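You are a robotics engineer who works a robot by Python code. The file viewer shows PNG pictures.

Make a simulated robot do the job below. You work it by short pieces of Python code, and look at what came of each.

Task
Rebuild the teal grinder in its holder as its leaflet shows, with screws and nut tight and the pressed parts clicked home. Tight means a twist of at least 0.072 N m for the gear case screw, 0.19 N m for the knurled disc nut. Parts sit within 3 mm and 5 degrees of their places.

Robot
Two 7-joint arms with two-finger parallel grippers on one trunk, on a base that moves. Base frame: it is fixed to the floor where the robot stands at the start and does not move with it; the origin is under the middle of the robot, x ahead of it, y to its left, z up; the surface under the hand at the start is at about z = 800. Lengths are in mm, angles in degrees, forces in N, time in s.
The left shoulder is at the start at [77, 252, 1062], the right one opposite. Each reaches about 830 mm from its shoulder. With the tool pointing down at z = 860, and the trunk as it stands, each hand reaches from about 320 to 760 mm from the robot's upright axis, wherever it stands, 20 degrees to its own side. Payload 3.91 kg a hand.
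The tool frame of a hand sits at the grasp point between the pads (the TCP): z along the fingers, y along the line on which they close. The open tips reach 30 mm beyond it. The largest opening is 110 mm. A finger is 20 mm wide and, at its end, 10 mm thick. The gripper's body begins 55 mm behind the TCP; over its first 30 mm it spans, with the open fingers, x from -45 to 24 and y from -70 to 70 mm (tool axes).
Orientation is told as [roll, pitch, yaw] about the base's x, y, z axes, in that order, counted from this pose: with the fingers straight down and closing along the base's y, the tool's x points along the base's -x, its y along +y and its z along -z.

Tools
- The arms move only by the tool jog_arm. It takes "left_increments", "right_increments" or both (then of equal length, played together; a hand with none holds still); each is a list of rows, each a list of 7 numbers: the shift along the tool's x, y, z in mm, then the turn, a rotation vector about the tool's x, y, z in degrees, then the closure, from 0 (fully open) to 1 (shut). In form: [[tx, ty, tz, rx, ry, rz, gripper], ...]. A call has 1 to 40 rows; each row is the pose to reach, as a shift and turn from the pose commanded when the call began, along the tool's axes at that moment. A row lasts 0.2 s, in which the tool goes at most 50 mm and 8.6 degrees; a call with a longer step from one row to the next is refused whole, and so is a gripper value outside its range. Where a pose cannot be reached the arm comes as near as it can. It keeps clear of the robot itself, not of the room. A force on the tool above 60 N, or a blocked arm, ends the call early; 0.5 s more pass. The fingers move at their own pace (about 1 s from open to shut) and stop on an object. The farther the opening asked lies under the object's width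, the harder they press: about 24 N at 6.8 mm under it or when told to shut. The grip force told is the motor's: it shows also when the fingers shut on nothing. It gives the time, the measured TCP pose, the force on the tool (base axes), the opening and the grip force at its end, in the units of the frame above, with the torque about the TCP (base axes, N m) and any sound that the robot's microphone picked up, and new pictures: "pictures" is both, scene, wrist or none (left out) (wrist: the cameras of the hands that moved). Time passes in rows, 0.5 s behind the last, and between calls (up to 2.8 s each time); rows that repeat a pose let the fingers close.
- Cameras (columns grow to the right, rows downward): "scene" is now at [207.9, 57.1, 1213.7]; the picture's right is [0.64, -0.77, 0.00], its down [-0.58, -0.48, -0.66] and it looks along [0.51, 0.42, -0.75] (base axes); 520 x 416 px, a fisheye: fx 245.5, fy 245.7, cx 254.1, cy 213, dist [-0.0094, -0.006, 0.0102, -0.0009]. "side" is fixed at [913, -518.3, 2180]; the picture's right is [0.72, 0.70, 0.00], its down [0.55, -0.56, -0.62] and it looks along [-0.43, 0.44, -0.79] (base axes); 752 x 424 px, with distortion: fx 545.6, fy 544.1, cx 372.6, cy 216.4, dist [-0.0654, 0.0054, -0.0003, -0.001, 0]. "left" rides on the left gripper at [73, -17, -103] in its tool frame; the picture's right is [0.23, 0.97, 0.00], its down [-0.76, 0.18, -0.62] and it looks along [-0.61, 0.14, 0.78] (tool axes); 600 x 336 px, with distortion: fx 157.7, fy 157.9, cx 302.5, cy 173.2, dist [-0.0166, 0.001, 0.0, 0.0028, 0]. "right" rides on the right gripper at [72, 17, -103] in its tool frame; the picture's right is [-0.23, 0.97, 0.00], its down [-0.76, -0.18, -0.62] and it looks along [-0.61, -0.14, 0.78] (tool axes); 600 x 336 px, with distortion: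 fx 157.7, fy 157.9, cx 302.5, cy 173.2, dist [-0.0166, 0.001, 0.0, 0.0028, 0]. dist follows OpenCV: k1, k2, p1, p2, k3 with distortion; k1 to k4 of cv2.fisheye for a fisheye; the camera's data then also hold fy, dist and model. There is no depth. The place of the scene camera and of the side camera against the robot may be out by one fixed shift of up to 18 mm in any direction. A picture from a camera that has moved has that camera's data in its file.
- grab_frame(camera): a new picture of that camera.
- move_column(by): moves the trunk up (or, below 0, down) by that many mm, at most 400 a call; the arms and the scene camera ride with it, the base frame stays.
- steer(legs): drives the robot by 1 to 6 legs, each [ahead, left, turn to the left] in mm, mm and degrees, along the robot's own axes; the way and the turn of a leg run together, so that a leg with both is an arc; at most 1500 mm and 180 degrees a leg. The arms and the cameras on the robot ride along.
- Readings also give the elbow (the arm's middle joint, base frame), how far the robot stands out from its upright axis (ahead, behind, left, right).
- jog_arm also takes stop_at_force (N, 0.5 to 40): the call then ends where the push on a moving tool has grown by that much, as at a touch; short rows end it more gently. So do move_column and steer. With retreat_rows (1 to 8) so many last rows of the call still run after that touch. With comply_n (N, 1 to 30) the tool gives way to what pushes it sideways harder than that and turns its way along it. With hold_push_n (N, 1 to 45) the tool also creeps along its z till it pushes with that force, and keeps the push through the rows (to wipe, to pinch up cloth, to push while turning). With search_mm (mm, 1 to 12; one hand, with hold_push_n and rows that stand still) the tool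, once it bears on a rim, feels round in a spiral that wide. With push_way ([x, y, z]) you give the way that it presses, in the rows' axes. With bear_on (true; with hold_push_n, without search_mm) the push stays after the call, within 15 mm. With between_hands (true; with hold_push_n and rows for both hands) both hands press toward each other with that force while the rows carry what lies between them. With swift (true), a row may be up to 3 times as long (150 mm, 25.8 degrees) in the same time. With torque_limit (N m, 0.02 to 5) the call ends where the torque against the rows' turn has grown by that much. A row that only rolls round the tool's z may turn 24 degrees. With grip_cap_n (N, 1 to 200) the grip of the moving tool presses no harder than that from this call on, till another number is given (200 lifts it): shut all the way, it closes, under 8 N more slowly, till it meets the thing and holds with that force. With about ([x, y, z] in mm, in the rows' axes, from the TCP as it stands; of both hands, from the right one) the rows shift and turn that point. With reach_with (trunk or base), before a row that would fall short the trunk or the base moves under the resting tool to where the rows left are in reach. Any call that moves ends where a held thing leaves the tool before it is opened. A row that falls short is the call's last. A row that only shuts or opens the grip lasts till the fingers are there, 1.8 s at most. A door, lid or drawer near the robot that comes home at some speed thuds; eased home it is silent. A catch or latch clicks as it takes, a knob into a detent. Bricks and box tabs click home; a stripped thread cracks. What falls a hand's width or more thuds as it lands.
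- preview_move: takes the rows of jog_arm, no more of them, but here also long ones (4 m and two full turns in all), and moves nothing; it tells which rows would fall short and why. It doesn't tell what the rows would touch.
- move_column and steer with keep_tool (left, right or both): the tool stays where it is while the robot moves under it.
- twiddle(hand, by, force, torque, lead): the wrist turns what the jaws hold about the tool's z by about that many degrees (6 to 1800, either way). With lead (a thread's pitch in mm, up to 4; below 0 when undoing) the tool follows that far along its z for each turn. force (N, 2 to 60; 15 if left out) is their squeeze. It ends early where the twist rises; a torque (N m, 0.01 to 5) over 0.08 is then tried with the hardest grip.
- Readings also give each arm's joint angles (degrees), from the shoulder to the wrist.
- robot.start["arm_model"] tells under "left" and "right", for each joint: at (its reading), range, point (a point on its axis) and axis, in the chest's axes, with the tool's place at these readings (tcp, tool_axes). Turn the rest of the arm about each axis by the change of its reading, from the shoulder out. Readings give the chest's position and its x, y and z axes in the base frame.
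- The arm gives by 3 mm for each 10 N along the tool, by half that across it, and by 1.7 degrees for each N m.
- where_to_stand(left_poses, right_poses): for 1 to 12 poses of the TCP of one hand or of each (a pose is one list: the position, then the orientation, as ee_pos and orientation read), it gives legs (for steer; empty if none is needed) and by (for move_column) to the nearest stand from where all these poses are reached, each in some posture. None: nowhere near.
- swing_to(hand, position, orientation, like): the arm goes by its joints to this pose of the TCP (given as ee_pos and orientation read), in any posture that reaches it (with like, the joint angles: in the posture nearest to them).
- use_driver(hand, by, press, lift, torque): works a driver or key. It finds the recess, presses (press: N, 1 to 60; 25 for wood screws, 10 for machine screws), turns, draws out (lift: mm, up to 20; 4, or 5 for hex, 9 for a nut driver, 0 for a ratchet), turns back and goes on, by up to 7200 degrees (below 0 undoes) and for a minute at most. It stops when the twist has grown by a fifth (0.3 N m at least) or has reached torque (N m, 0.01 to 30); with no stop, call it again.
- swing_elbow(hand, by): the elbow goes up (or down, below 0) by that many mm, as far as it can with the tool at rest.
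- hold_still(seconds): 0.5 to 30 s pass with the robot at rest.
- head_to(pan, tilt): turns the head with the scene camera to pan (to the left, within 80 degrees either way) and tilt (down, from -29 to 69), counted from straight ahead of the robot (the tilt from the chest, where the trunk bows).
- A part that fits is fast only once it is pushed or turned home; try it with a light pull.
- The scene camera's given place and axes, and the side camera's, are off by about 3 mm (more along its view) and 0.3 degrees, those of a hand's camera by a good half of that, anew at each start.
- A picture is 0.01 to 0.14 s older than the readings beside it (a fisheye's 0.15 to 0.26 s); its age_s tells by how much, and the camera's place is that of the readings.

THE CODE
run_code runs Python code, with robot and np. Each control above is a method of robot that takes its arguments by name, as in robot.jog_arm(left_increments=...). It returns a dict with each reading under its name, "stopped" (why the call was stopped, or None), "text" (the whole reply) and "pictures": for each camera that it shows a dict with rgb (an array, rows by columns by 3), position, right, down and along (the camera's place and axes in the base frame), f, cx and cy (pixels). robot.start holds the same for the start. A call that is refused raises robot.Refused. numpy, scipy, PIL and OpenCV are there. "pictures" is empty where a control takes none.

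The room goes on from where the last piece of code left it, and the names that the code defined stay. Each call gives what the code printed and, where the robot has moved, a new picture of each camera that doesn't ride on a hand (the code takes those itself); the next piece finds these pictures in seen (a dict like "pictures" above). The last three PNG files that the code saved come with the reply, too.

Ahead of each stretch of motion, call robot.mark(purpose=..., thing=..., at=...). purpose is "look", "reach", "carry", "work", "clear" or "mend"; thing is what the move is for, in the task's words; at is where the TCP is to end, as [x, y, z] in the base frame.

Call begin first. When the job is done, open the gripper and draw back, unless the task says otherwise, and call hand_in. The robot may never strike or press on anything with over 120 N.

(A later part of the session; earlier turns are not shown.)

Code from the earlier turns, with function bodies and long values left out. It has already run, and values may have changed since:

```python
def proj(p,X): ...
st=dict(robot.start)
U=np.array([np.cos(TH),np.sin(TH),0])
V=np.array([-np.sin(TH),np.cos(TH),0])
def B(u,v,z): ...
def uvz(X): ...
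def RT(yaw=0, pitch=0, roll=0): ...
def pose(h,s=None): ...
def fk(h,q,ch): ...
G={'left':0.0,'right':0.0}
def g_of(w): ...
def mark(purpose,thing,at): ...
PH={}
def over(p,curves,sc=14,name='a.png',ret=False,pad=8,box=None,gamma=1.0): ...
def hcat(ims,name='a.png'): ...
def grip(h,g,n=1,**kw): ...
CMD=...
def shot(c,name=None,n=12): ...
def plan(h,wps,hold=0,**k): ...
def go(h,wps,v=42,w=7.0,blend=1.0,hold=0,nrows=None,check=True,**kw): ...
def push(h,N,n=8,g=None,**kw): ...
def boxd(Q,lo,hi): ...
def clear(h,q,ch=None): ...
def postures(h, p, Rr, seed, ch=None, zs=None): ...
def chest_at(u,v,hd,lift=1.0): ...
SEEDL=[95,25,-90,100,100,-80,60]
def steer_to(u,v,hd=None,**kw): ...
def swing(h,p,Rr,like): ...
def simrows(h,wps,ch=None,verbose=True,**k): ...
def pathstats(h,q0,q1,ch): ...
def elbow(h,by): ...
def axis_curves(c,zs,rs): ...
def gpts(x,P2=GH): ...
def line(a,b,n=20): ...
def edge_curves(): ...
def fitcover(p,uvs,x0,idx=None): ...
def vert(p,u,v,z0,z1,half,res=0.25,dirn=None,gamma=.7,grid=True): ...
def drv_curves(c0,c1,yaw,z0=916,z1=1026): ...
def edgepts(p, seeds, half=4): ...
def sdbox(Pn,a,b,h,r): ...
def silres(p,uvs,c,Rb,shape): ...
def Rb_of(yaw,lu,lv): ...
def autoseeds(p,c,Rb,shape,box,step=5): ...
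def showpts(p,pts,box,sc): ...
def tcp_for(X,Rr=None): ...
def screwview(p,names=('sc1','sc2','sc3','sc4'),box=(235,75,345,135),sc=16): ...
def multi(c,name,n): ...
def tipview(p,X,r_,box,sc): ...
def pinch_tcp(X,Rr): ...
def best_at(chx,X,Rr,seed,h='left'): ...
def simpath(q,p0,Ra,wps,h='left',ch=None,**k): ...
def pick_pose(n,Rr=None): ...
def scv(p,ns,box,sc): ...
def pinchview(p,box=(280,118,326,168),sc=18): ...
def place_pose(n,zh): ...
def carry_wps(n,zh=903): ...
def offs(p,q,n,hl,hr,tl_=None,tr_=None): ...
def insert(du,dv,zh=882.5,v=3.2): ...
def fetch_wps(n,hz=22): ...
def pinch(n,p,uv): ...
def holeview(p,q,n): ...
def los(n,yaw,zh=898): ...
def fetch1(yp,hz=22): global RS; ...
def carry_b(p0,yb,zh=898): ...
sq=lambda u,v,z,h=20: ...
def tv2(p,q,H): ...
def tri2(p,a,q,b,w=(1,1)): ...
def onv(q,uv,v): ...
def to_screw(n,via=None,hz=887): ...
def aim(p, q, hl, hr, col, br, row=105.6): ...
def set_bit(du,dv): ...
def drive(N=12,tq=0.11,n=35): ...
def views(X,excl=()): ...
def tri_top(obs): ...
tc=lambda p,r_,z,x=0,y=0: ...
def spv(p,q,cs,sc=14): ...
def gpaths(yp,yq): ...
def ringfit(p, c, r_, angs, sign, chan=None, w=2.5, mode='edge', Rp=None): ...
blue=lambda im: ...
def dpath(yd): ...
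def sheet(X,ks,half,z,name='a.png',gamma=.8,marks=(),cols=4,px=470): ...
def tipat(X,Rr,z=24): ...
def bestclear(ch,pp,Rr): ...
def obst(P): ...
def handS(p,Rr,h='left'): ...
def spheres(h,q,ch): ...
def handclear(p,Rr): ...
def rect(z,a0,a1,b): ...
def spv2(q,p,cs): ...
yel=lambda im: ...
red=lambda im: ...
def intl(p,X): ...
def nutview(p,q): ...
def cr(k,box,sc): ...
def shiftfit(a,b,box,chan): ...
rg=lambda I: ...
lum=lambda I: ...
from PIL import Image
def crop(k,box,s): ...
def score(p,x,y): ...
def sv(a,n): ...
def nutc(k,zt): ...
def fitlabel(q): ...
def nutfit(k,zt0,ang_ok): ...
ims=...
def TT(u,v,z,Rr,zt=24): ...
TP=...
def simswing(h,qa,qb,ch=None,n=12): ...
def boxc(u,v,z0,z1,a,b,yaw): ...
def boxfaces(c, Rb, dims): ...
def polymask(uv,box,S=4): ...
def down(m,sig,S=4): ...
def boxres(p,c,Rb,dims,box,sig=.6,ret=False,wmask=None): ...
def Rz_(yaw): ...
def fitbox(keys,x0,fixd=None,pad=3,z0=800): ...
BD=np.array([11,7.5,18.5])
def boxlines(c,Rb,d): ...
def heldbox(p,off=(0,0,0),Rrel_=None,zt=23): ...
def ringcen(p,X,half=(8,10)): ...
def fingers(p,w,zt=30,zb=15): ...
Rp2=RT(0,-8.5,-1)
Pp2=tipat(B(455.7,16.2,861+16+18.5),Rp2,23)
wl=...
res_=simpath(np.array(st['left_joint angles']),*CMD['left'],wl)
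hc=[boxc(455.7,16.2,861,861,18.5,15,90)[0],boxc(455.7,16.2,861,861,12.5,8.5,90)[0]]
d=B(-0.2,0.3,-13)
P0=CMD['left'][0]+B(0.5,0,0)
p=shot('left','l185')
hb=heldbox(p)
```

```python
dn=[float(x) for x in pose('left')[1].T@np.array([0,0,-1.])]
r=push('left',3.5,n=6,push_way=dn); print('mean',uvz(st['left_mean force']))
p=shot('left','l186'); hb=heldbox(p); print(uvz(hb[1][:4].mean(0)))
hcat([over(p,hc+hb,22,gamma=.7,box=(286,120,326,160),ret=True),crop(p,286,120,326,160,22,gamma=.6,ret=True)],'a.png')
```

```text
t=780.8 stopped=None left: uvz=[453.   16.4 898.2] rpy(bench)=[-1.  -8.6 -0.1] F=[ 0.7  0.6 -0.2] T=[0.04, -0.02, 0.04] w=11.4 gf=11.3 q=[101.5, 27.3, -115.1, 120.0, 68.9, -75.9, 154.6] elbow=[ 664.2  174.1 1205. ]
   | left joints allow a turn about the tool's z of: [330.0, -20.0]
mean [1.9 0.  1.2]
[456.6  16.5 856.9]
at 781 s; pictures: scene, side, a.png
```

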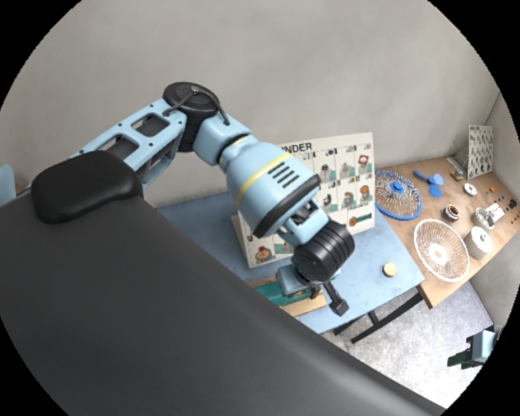

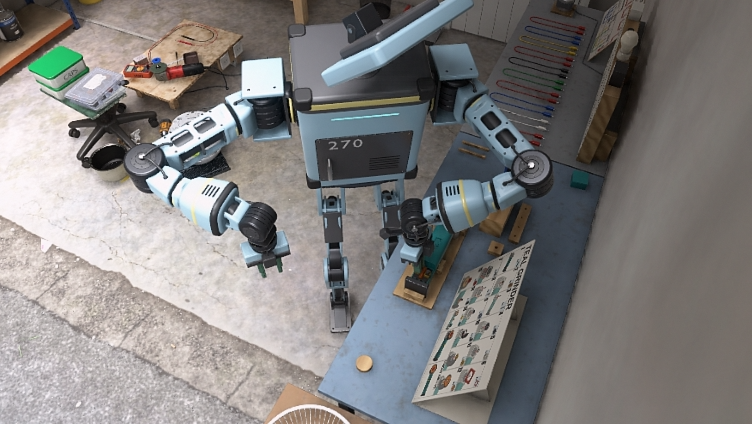

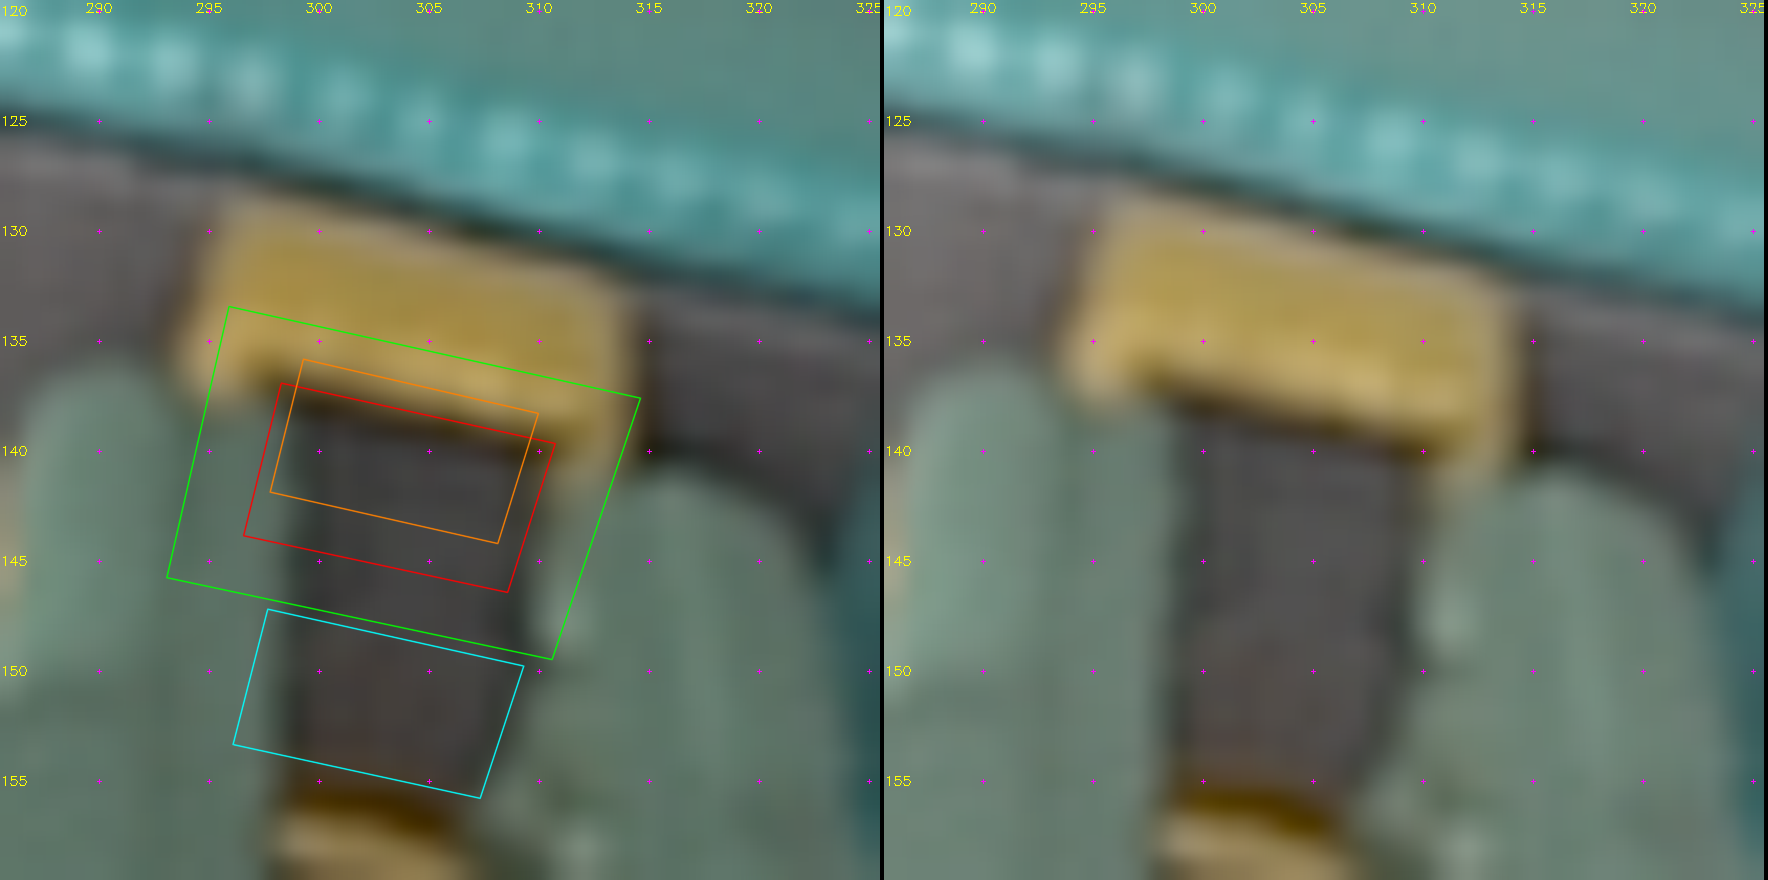

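```python
P0=CMD['left'][0]+B(0.3,0,0)
go('left',[(P0-[0,0,1],Rp2,1.0),(P0-[0,0,9],Rp2,1.0)],v=2.0,blend=0,stop_at_force=4)
p=shot('left','l187'); hb=heldbox(p); print(uvz(hb[1][:4].mean(0)))
hcat([over(p,hc+hb,22,gamma=.7,box=(286,120,326,160),ret=True),crop(p,286,120,326,160,22,gamma=.6,ret=True)],'a.png')
```

```text
t=782.5 stopped=stopped in row 6 (left hand): the force on the tool changed by as much as was asked; the commanded pose now lies on the row's line, as far along as the tool got left: uvz=[453.8  17.9 891.8] rpy(bench)=[-1.2 -8.4  0. ] F=[-0.6  0.6  1.2] T=[0.01, -0.03, 0.0] w=11.4 gf=10.8 q=[100.8, 27.2, -115.3, 119.5, 68.4, -75.7, 154.5] elbow=[ 664.   173.3 1201. ]
   | left joints allow a turn about the tool's z of: [330.0, -20.0]
   | stopped in row 6 (left hand): the force on the tool changed by as much as was asked; the commanded pose now lies on the row's line, as far along as the tool got
    err [0.4 1.5 2.6] [-0.22  0.03 -0.03] 7 rows
[456.9  17.6 850.8]
at 782 s; pictures: scene, side, a.png
```

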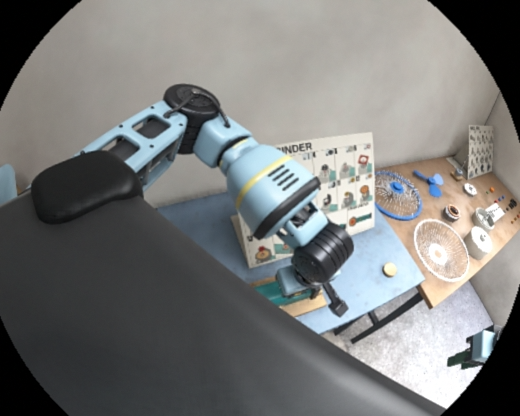

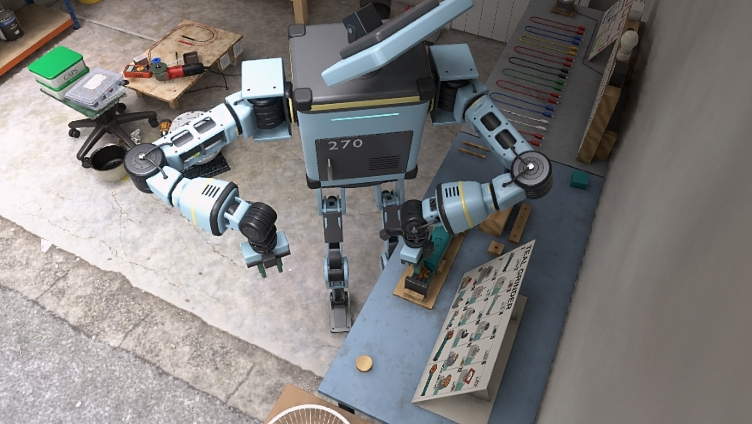

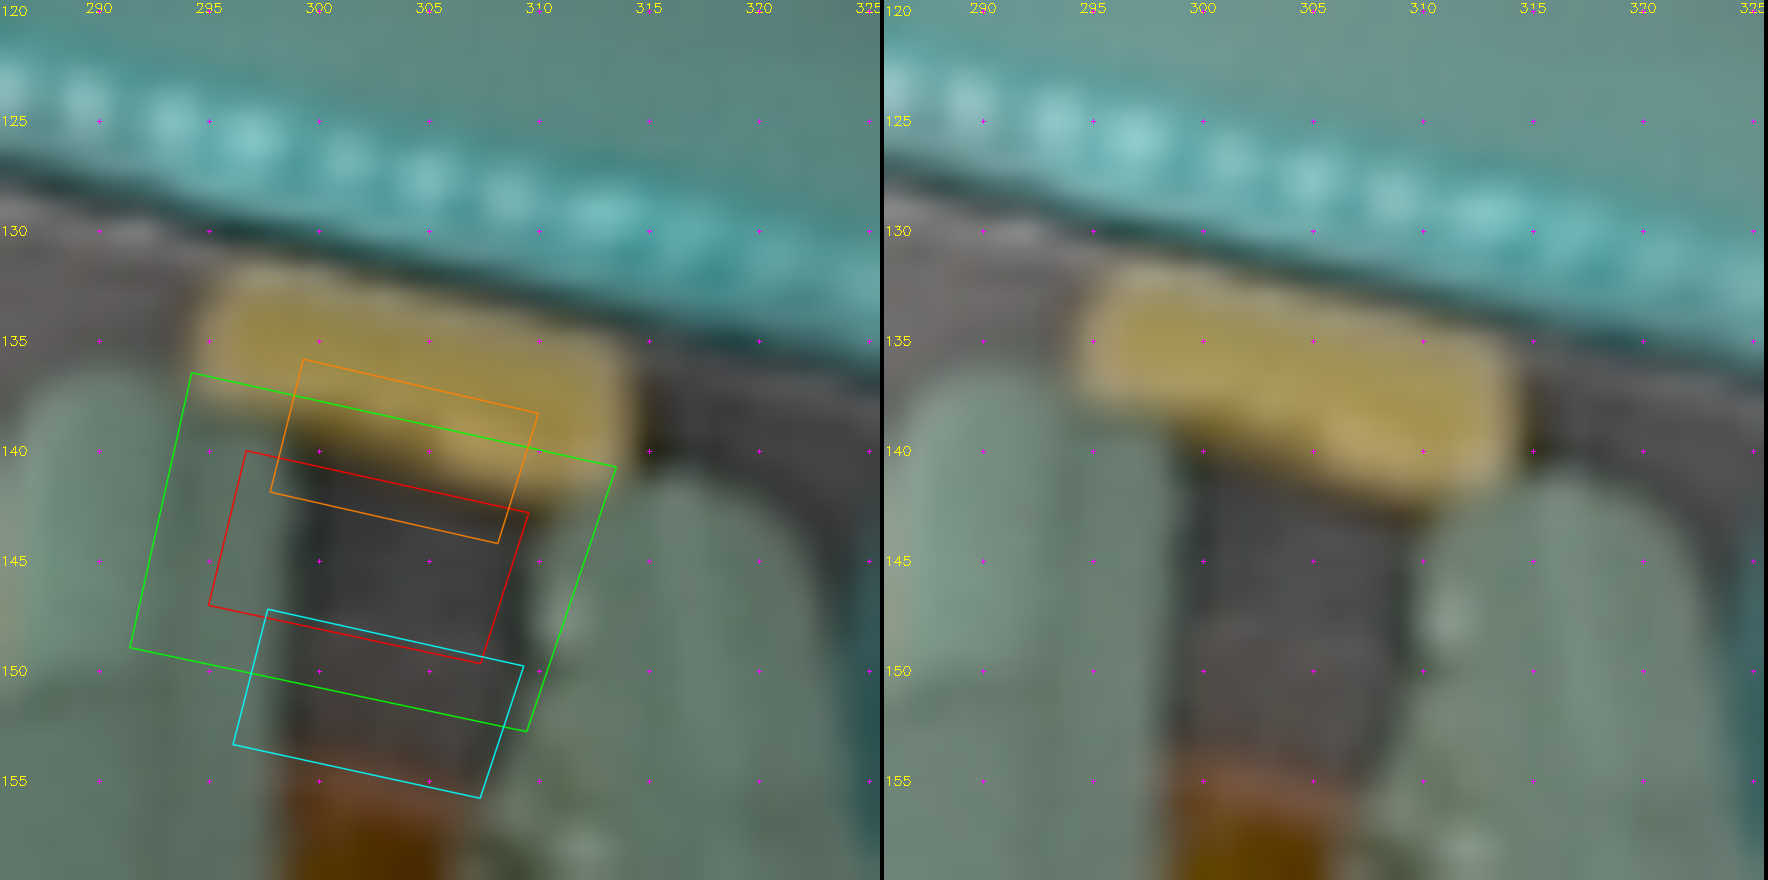

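```python
mark('clear','brush',B(462,25,985))
grip('left',g_of(18))
go('left',[(CMD['left'][0]+[0,0,22],Rp2,G['left']),(B(470,25,985),RT(-20,-3),g_of(26))],v=35)
p=shot('left','l188')
bb2=boxlines(B(456,16.5,852+9.25),Rz_(90),BD)[:1]+boxlines(B(483.7,16.5,852+9.25),Rz_(90),BD)[:1]
over(p,bb2,14,pad=22,gamma=.7,name='a.png')
print(views(B(496,345,810))[:14]); print(views(B(470,123,868))[:14])
```

```text
t=783.0 stopped=None left: uvz=[453.8  17.9 891.8] rpy(bench)=[-1.2 -8.4  0. ] F=[-0.6 -0.2 -0.1] T=[-0.01, 0.0, -0.01] w=18.1 gf=0.0 q=[100.8, 27.2, -115.3, 119.5, 68.3, -75.7, 154.5] elbow=[ 664.   173.3 1201. ]
   | left joints allow a turn about the tool's z of: [330.0, -20.0]
t=784.6 stopped=None left: uvz=[469.3  25.4 986.4] rpy(bench)=[  0.2  -2.8 -19.7] F=[-0.3  0.3  0.1] T=[0.0, 0.01, -0.01] w=25.2 gf=0.0 q=[111.5, 36.0, -108.7, 125.6, 84.1, -76.7, 126.8] elbow=[ 687.5  217.2 1255.9]
   | left joints allow a turn about the tool's z of: [300.0, -40.0]
    err [-0.7  0.4  1.4] [0.2  0.2  0.31] 6 rows
[(13.9, 'l47', 74, 35), (13.7, 'l48', 74, 34), (13.6, 'l46', 74, 36), (13.6, 'l45', 74, 36), (13.2, 'l44', 74, 36), (12.7, 'l43', 75, 34), (11.4, 'l163', 80, 99), (11.4, 'l162', 81, 90), (11.4, 'l160', 81, 91), (11.4, 'l159', 81, 91), (11.3, 'l161', 81, 91), (11.0, 'l122', 70, 120), (11.0, 'l101', 54, 120), (10.8, 'l100', 55, 121)]
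[(20.6, 'r10', 50, -51), (20.4, 'r9', 50, -50), (20.2, 'r12', 50, -50), (19.9, 'r19', 50, -49), (19.8, 'r8', 51, -50), (19.7, 'r11', 51, -50), (19.5, 'r16', 51, -49), (19.3, 'r20', 52, -49), (18.7, 'r17', 52, -49), (18.4, 'r15', 52, -49), (18.3, 'r14', 53, -50), (18.2, 'r21', 53, -48), (18.1, 'l97', 38, -151), (17.7, 'r13', 54, -49)]
at 785 s; pictures: scene, side, a.png
```

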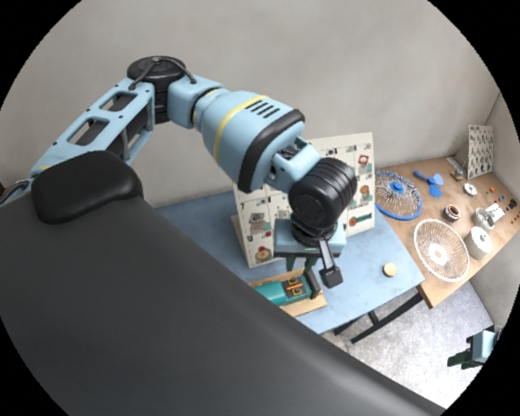

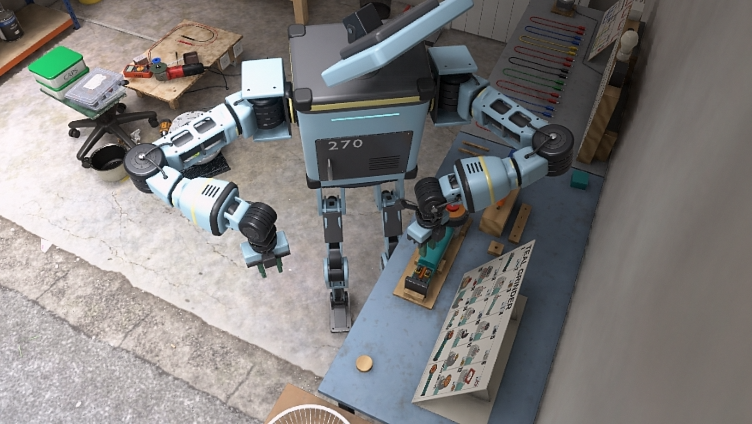

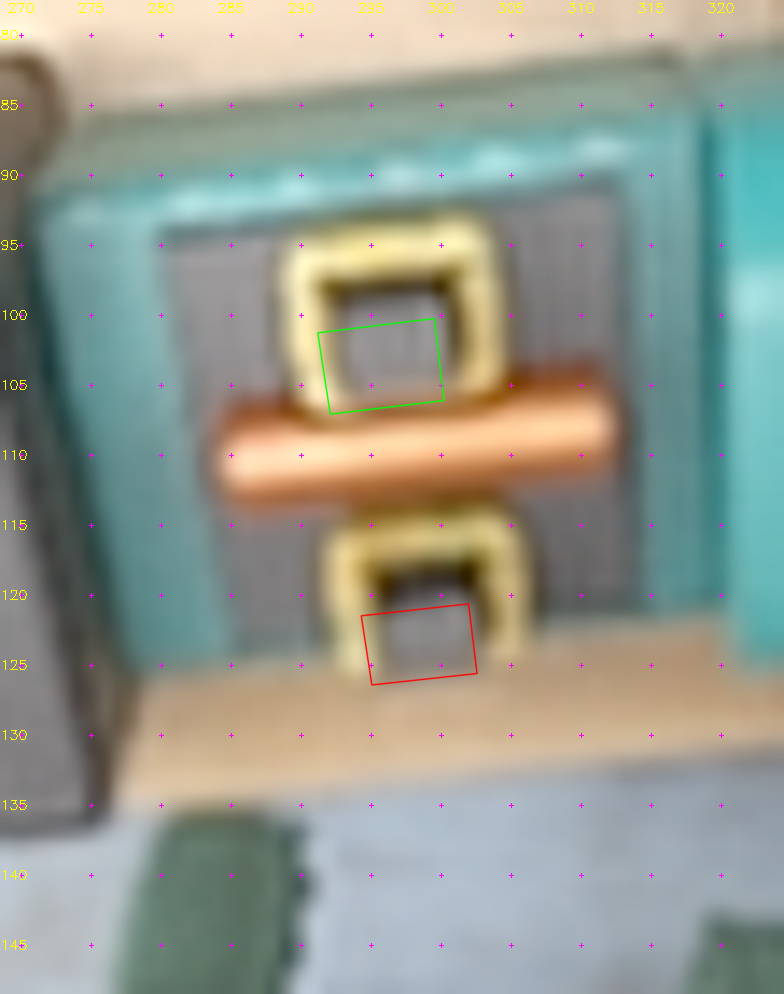

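```python
xs,ims=fitbox(['l163','l150','l47','l101'],[496,345,90,20,13,13],pad=4); hcat(ims,'a.png')
print(views(B(470,123,868))[14:50])
sheet(B(470,123,868),['r10','r21','r157','l183','l188','l177','l97','l169'],25,868,name='b.png')
```

```text
Traceback (most recent call last):
  File "code338", line 1, in <module>
    xs,ims=fitbox(['l163','l150','l47','l101'],[496,345,90,20,13,13],pad=4); hcat(ims,'a.png')
           ~~~~~~^^^^^^^^^^^^^^^^^^^^^^^^^^^^^^^^^^^^^^^^^^^^^^^^^^^^^^^^^^
  File "code313", line 41, in fitbox
    f=least_squares(res,list(x0)+[0,0]*(len(keys)-1),diff_step=None,x_scale=1,jac='3-point',loss='soft_l1',f_scale=6)
  File "code313", line 39, in res
    o.append(boxres(PH[k],c,Rb,d,boxes[k]))
             ~~~~~~^^^^^^^^^^^^^^^^^^^^^^^
  File "code313", line 24, in boxres
    co=np.linalg.lstsq(np.vstack([A*W[:,None],1e-3*np.eye(A.shape[1])]),np.vstack([Y*W[:,None],np.zeros((A.shape[1],3))]),rcond=None)[0]
                                                                                   ~^~~~~~~~~~
ValueError: operands could not be broadcast together with shapes (0,3) (1376,1)
at 785 s; pictures: none, as the robot has not moved
```

```python
for k in ['l163','l150','l47','l101','l122','l100','l165','l152','l153']: print(k,proj(PH[k],B(496,345,810)))
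sheet(B(496,345,813),['l163','l150','l47','l101','l122','l100','l165','l151'],25,813,name='c.png')
print(views(B(470,123,868))[14:50])
sheet(B(470,123,868),['r10','r21','r157','l183','l188','l177','l97','l169'],25,868,name='b.png')
```

```text
l163 [[277.93433105  12.47238241]]
l150 [[367.87578728  49.28184874]]
l47 [[358.25457334  17.89477876]]
l101 [[221.72943227  55.46991677]]
l122 [[231.12897488  43.78079811]]
l100 [[224.53485967  55.7468006 ]]
l165 [[268.95248404   7.9268018 ]]
l152 [[255.23549743 152.52585442]]
l153 [[272.66678284 163.79590813]]
[(17.6, 'l96', 42, -150), (17.6, 'l79', 42, -122), (17.4, 'l78', 41, -122), (16.4, 'r18', 56, -49), (15.7, 'l77', 46, -123), (15.2, 'r7', 58, -50), (14.7, 'l101', 35, -125), (14.6, 'l177', 84, -44), (14.5, 'l178', 84, -46), (14.3, 'l100', 36, -125), (13.7, 'l152', 68, -129), (13.6, 'l99', 35, -126), (13.4, 'l98', 38, -126), (13.1, 'r33', 48, -51), (13.1, 'r25', 52, -51), (13.0, 'r26', 52, -51), (12.9, 'r32', 48, -51), (12.6, 'r31', 49, -51), (10.8, 'r24', 58, -51), (9.4, 'r6', 73, -20), (9.4, 'l169', 21, -144), (9.3, 'l166', 22, -145), (8.8, 'r30', 62, -51), (8.6, 'l93', 35, -124), (8.5, 'l92', 39, -124), (8.5, 'l32', 35, -89), (8.5, 'l31', 35, -89), (8.5, 'l30', 35, -89), (8.1, 'r55', 61, 53), (8.1, 'r54', 61, 53), (8.1, 'r53', 61, 53), (8.1, 'r52', 61, 53), (8.1, 'r49', 61, 53), (8.1, 'r48', 61, 53), (8.1, 'r47', 61, 53), (8.1, 'r46', 61, 53)]
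at 785 s; pictures: c.png, b.png
```

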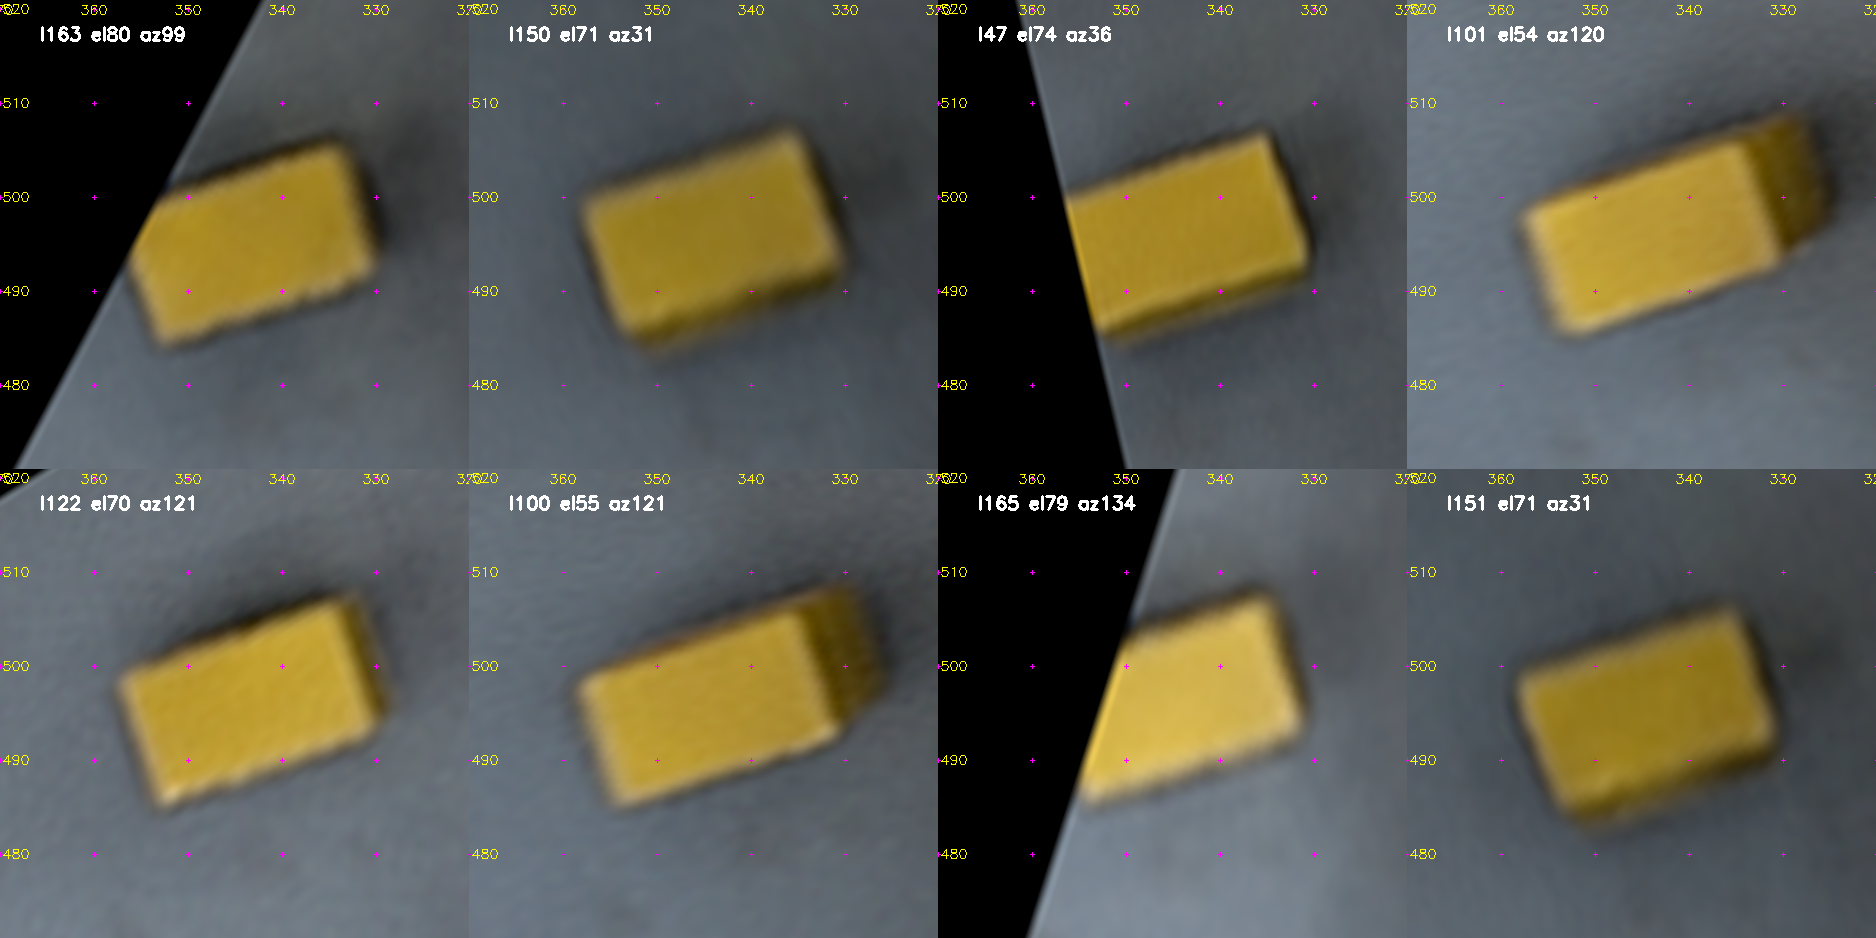

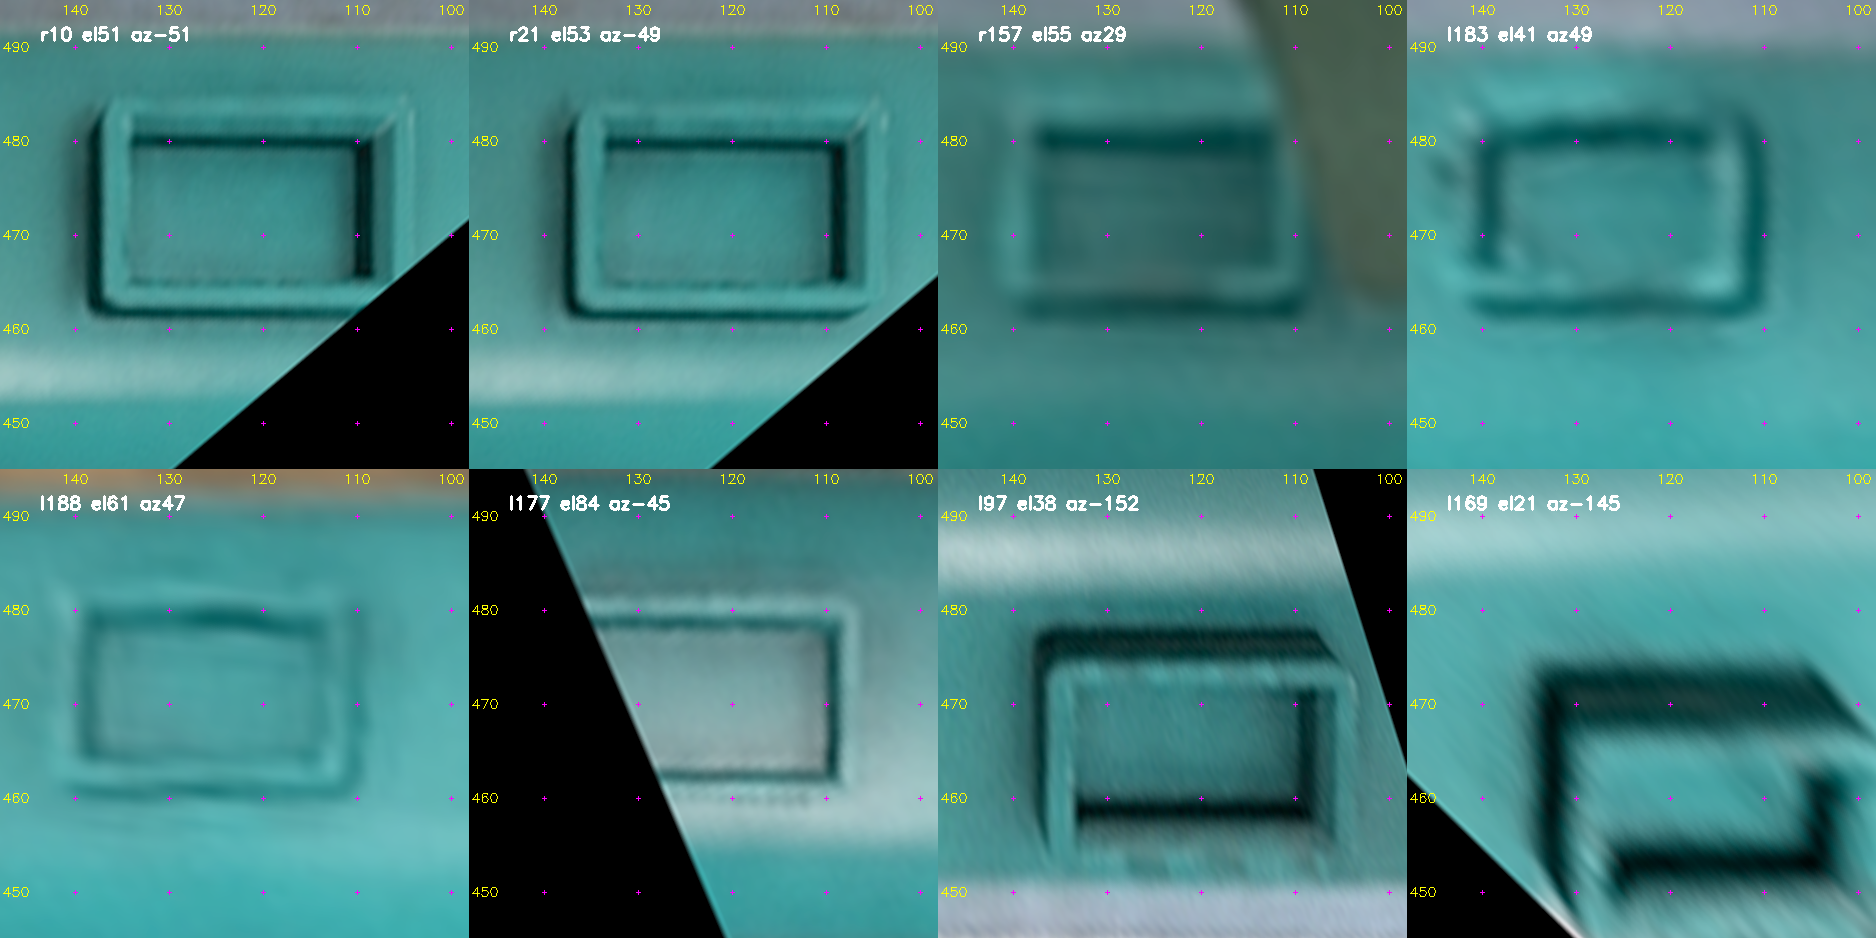

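```python
xs,ims=fitbox(['l150','l101','l122'],[496,344.5,108,23,14.5,13],pad=4); hcat(ims,'a.png')
sheet(B(470,123,872),['r10','r21','r157','l183','l188','l177','l97','l169'],25,872,name='b.png')
```

```text
['l150', 'l101', 'l122'] [ 4.9598e+02  3.4431e+02  1.0873e+02  2.4150e+01  1.3890e+01  1.3790e+01
  8.0000e-02 -7.7000e-01  0.0000e+00 -8.8000e-01] rms 6.66
at 785 s; pictures: a.png, b.png
```

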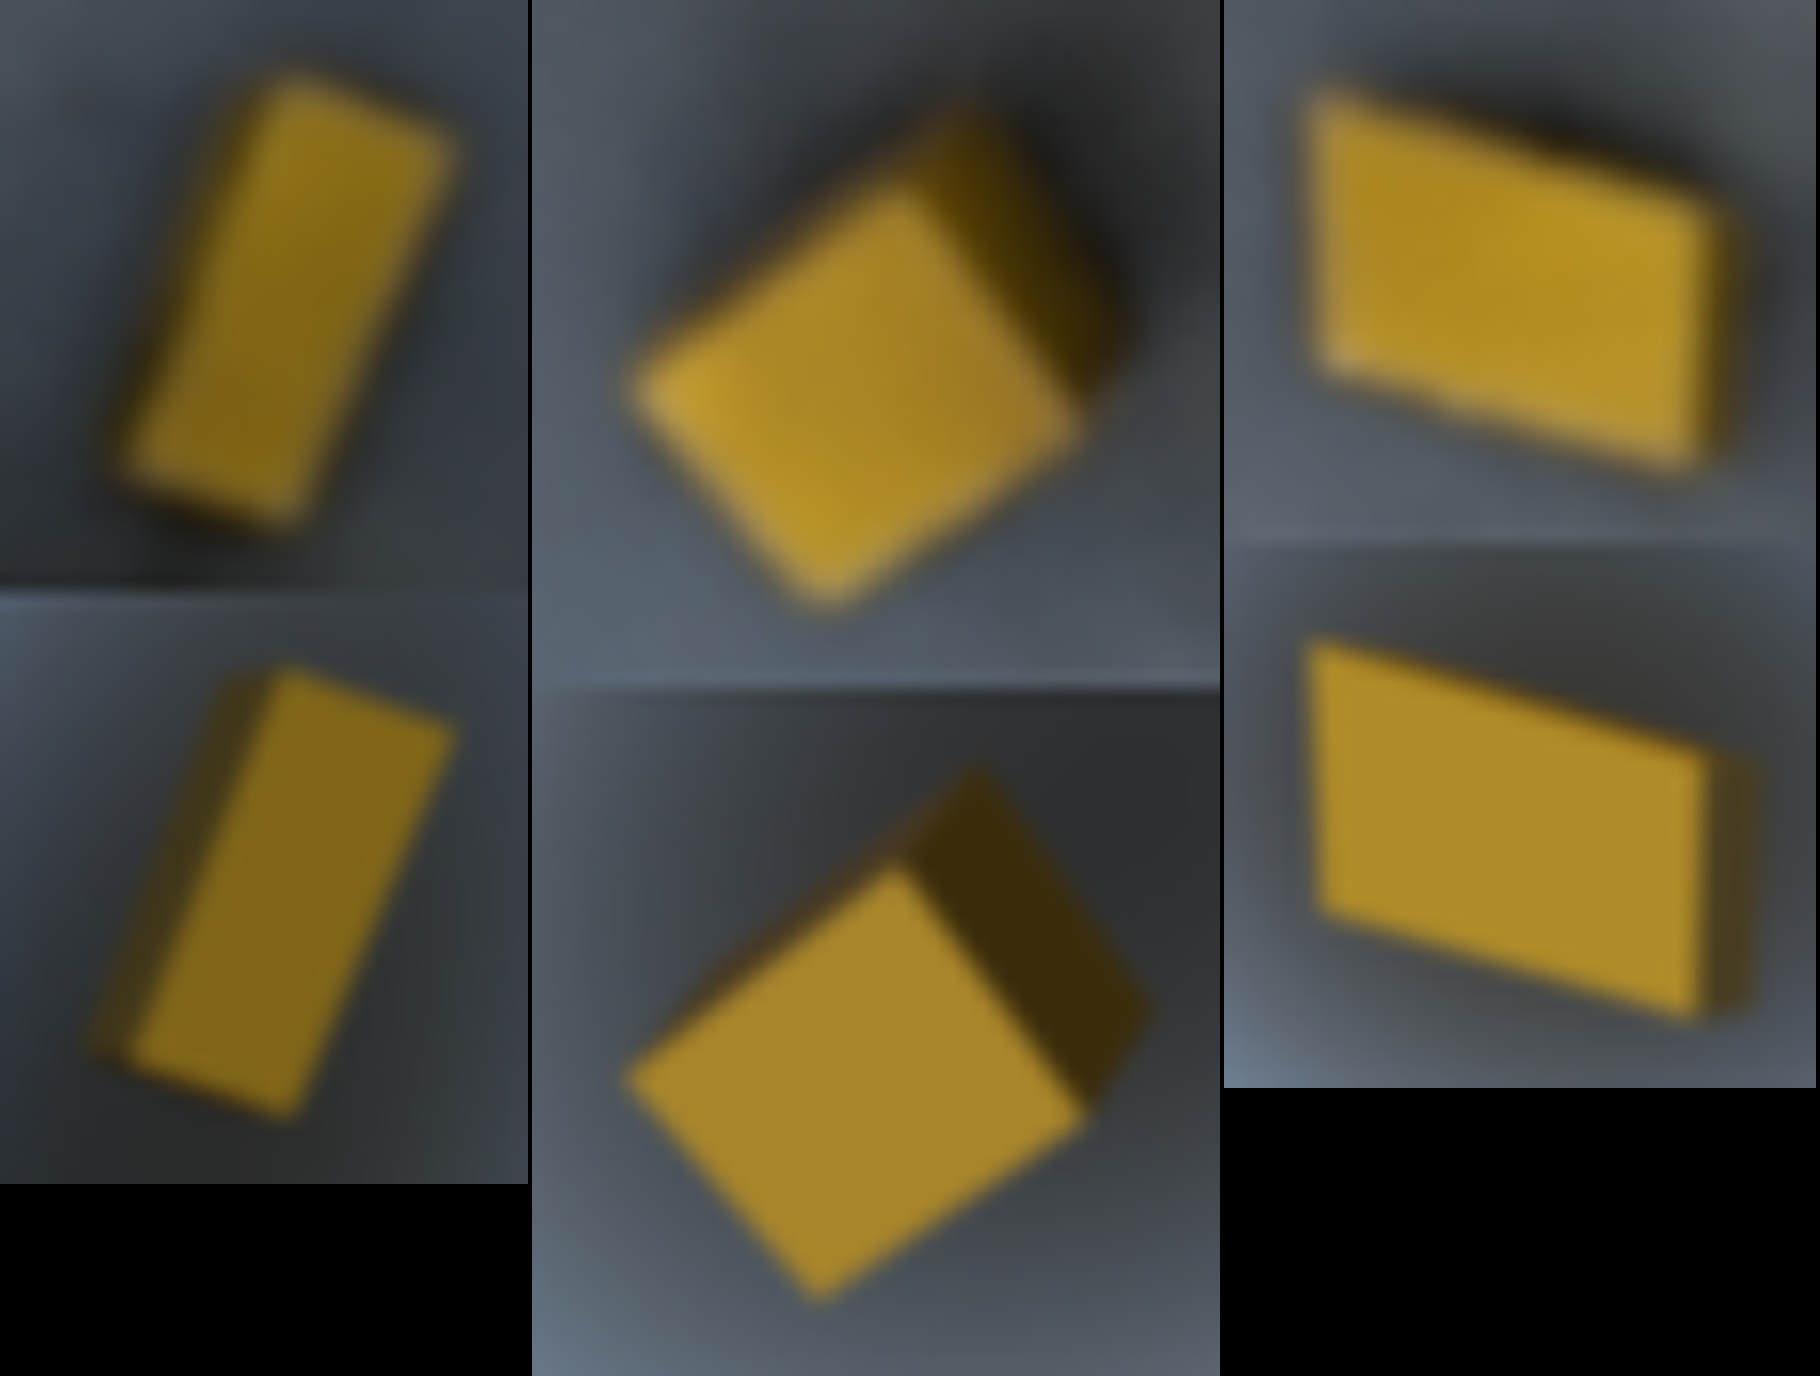

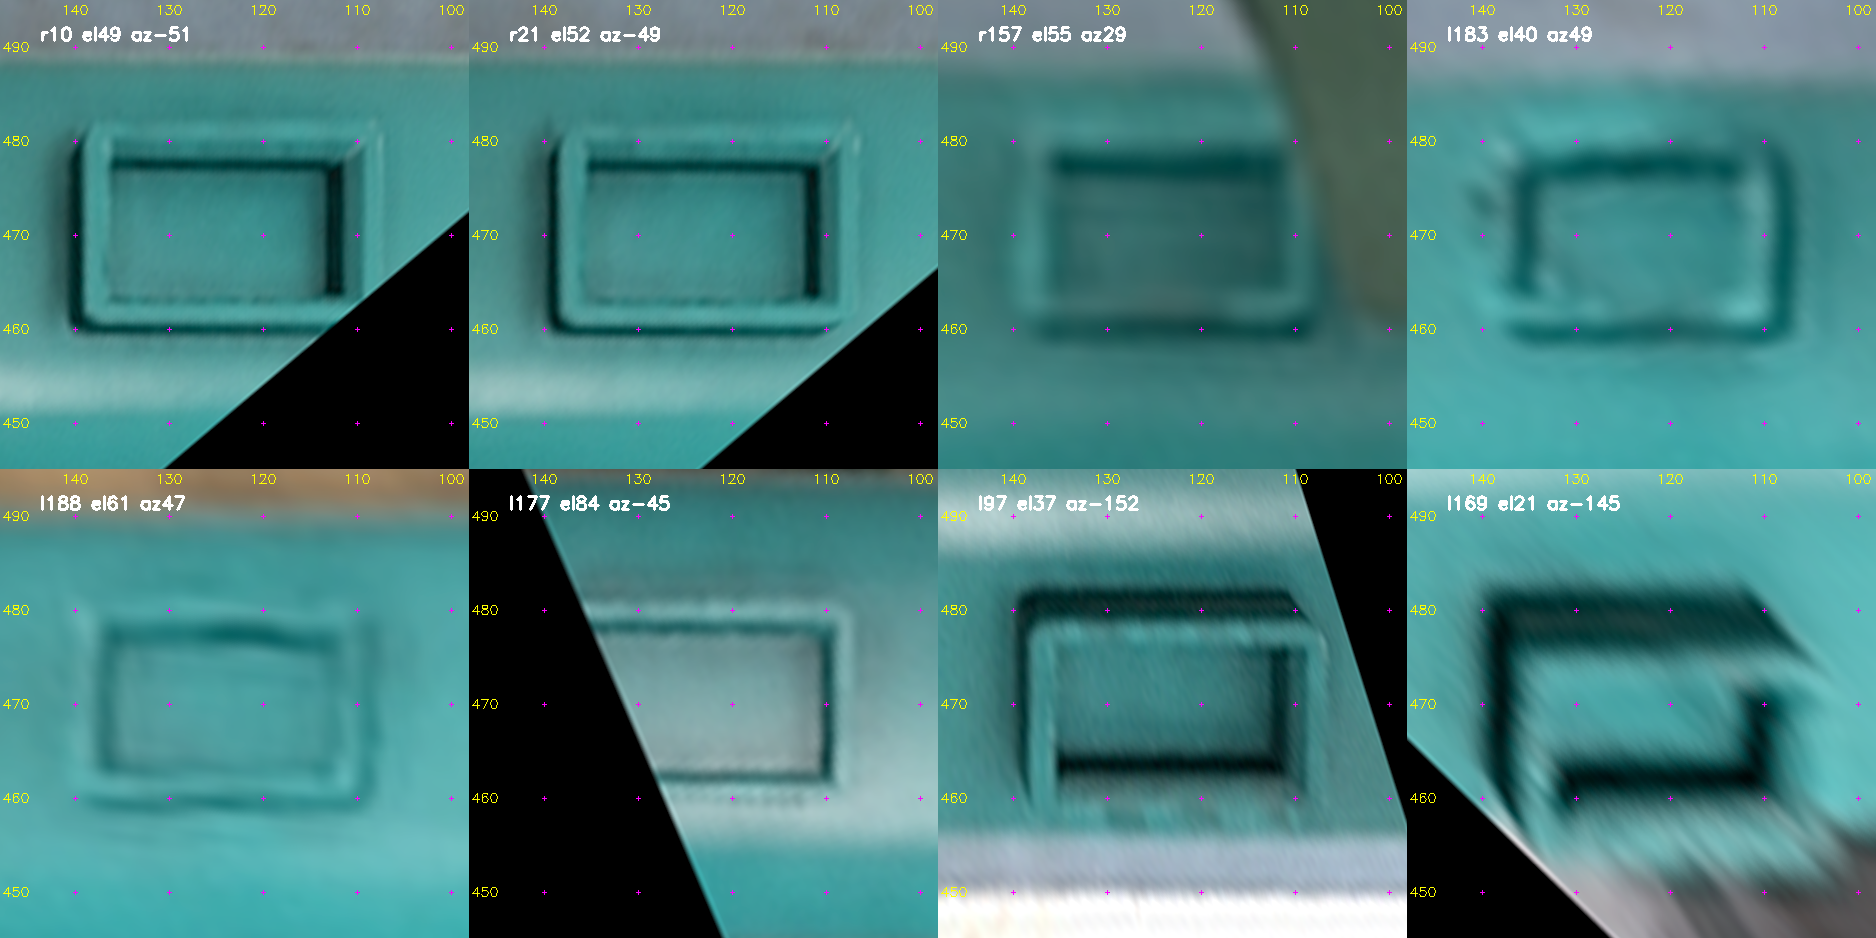

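```python
print(obst(np.array([B(470,239,950)])))
obst2=obst
def obst(P):
    o=obst2(P); Q=np.c_[P@U,P@V,P[:,2]]; rr=np.hypot(Q[:,0]-470.2,Q[:,1]-239.3)
    o['disc']=np.minimum(np.hypot(np.maximum(rr-51,0),np.maximum(Q[:,2]-904,0)),np.hypot(np.maximum(rr-20,0),np.maximum(Q[:,2]-920,0))); return o
for stand in [(149,232.6,-19.2),(140,240,-12),(130,220,-15),(150,260,-10)]:
    ch=chest_at(*stand); print(stand)
    for nm,Rr_ in [('-71,0',RT(-71.3)),('-71,-10',RT(-71.3,-10)),('19,0',RT(18.7)),('19,-12',RT(18.7,-12))]:
        P_,_=TT(496,344,814,Rr_,23); fam=postures('left',P_,Rr_,SEEDL,ch)
        print('  ',nm,handclear(P_,Rr_),[(int(fk('left',q_,ch)[2][3][2]),clear('left',q_,ch)[0][0]) for q_ in fam[::3]],int(fam[0][3]) if fam else None)
    print('   cap',bestclear(ch,*TP['cap']),'pc',bestclear(ch,*TP['pc']))
```

```text
{'blue': array([180.42172818]), 'orange': array([140.76756766]), 'block': array([119.6829144]), 'leaflet': array([213.6915363]), 'leafback': array([274.44981896]), 'wall': array([408.]), 'panel': array([561.96886035])}
(149, 232.6, -19.2)
   -71,0 (12, 'disc', 'lug') [(928, 12), (989, 12), (1058, 12), (1123, 10), (1195, 10)] 127
   -71,-10 (19, 'block', 'body') [(901, 19), (925, 19), (987, 19), (1054, 19), (1110, 19), (1167, 19), (1233, 19)] 131
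   19,0 (-3, 'disc', 'body') [(1248, -3), (1189, -3), (1118, -3), (1053, -3), (984, -3), (926, -3)] 127
   19,-12 (-11, 'disc', 'body') [(1233, -11), (1153, -11), (1082, -11), (1017, -11), (955, -11), (911, -11), (904, -11)] 131
   cap (16, 'wall', 1018, 1214, 53) pc (120, 'leaf', 986, 1298, 81)
(140, 240, -12)
   -71,0 (12, 'disc', 'lug') [(1266, 12), (1197, 12), (1113, 12), (1037, 12), (965, 12)] 120
   -71,-10 (19, 'block', 'body') [(1252, 19), (1189, 19), (1114, 19), (1045, 19), (974, 19), (917, 19), (899, 19)] 124
   19,0 (-3, 'disc', 'body') [(926, -3), (984, -3), (1058, -3), (1136, -3), (1221, -3)] 120
   19,-12 (-11, 'disc', 'body') [(908, -11), (901, -11), (937, -11), (999, -11), (1073, -11), (1156, -11), (1244, -11)] 124
   cap (16, 'wall', 1070, 1138, 32) pc (120, 'leaf', 1011, 1237, 70)
(130, 220, -15)
   -71,0 (12, 'disc', 'lug') [(1251, 12), (1171, 12), (1099, 12), (1029, 12), (959, 12)] 122
   -71,-10 (19, 'block', 'body') [(899, 19), (915, 19), (973, 19), (1044, 19), (1107, 19), (1169, 19), (1239, 19)] 125
   19,0 (-3, 'disc', 'body') [(1257, -3), (1194, -3), (1119, -3), (1049, -3), (978, -3), (926, -3)] 122
   19,-12 (-11, 'disc', 'body') [(1242, -11), (1160, -11), (1085, -11), (1016, -11), (951, -11), (907, -11), (902, -11)] 127
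   cap (16, 'wall', 1077, 1146, 30) pc (120, 'leaf', 988, 1287, 78)
(150, 260, -10)
   -71,0 (12, 'disc', 'lug') [(926, 12), (976, 12), (1051, 12), (1136, 12), (1226, 12)] 118
   -71,-10 (19, 'block', 'body') [(1259, 19), (1187, 19), (1106, 19), (1030, 19), (959, 19), (909, 19), (901, 19)] 122
   19,0 (-3, 'disc', 'body') [(926, -3), (972, -3), (1047, -3), (1131, -3), (1221, -3)] 118
   19,-12 (-11, 'disc', 'body') [(914, -11), (899, -11), (928, -11), (988, -11), (1065, -11), (1154, -11), (1246, -11)] 122
   cap (16, 'wall', 1058, 1139, 37) pc (116, 'blue', 1063, 1168, 63)
at 785 s; pictures: none, as the robot has not moved
```

```python
Rs=RT(-71.3,-8); Ps=tipat(B(496,344,814),Rs,23); print(uvz(Ps))
mark('reach','switch slider',Ps)
steer_to(149,236,-18.5)
wl=[(B(505,310,990),RT(-30,-5),g_of(28)),(Ps+B(0,4,105),RT(-66,-8),g_of(28)),(Ps+[0,0,42],Rs,g_of(28))]
res_=simpath(np.array(st['left_joint angles']),*CMD['left'],wl); print(res_)
print(simpath(res_[0],wl[-1][0],Rs,[(Ps,Rs,0)]))
print(robot.preview_move(left_increments=plan('left',wl)[0])['text'][:200])
```

```text
[495.  347.  836.8]
leg [  0.2 -14.7  38.2] now [154.9 235.9   0. ] -18.4 None
t=786.8 stopped=None left: uvz=[533.4 249.3 986.6] rpy(bench)=[ 0.2 -2.8 18.3] F=[-0.8 -0.5  0. ] T=[-0.01, -0.01, 0.02] w=25.2 gf=0.2 q=[111.4, 35.9, -108.7, 125.5, 84.1, -76.7, 126.9] elbow=[ 587.8  537.3 1259. ]
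t=786.8 stopped=None right: uvz=[ 407.3 -147.2  977.9] rpy(bench)=[ 0.1 -0.1 -4.7] F=[ 0.   0.  -0.3] T=[0.0, 0.03, -0.02] w=32.7 gf=0.0 q=[98.7, 64.3, -96.1, 126.5, -98.6, 82.5, -131.2] elbow=[ 167.9 -334.5 1212.1]
(array([ 103.26822606,   54.09659289, -127.6591342 ,  136.4308107 ,
         54.17150445,  -58.78492292,   39.46010751]), (29, 'blue', 'body', (np.float64(495.0), np.float64(349.0), np.float64(918.0))), np.float64(0.3), 1209)
(array([  97.30043627,   51.53164319, -128.8618822 ,  131.22422984,
         48.22927155,  -55.50899526,   41.16134419]), (18, 'blue', 'fore', (np.float64(495.0), np.float64(347.0), np.float64(837.0))), np.float64(0.0), 1186)
every row is in reach
at 787 s; pictures: scene, side
```

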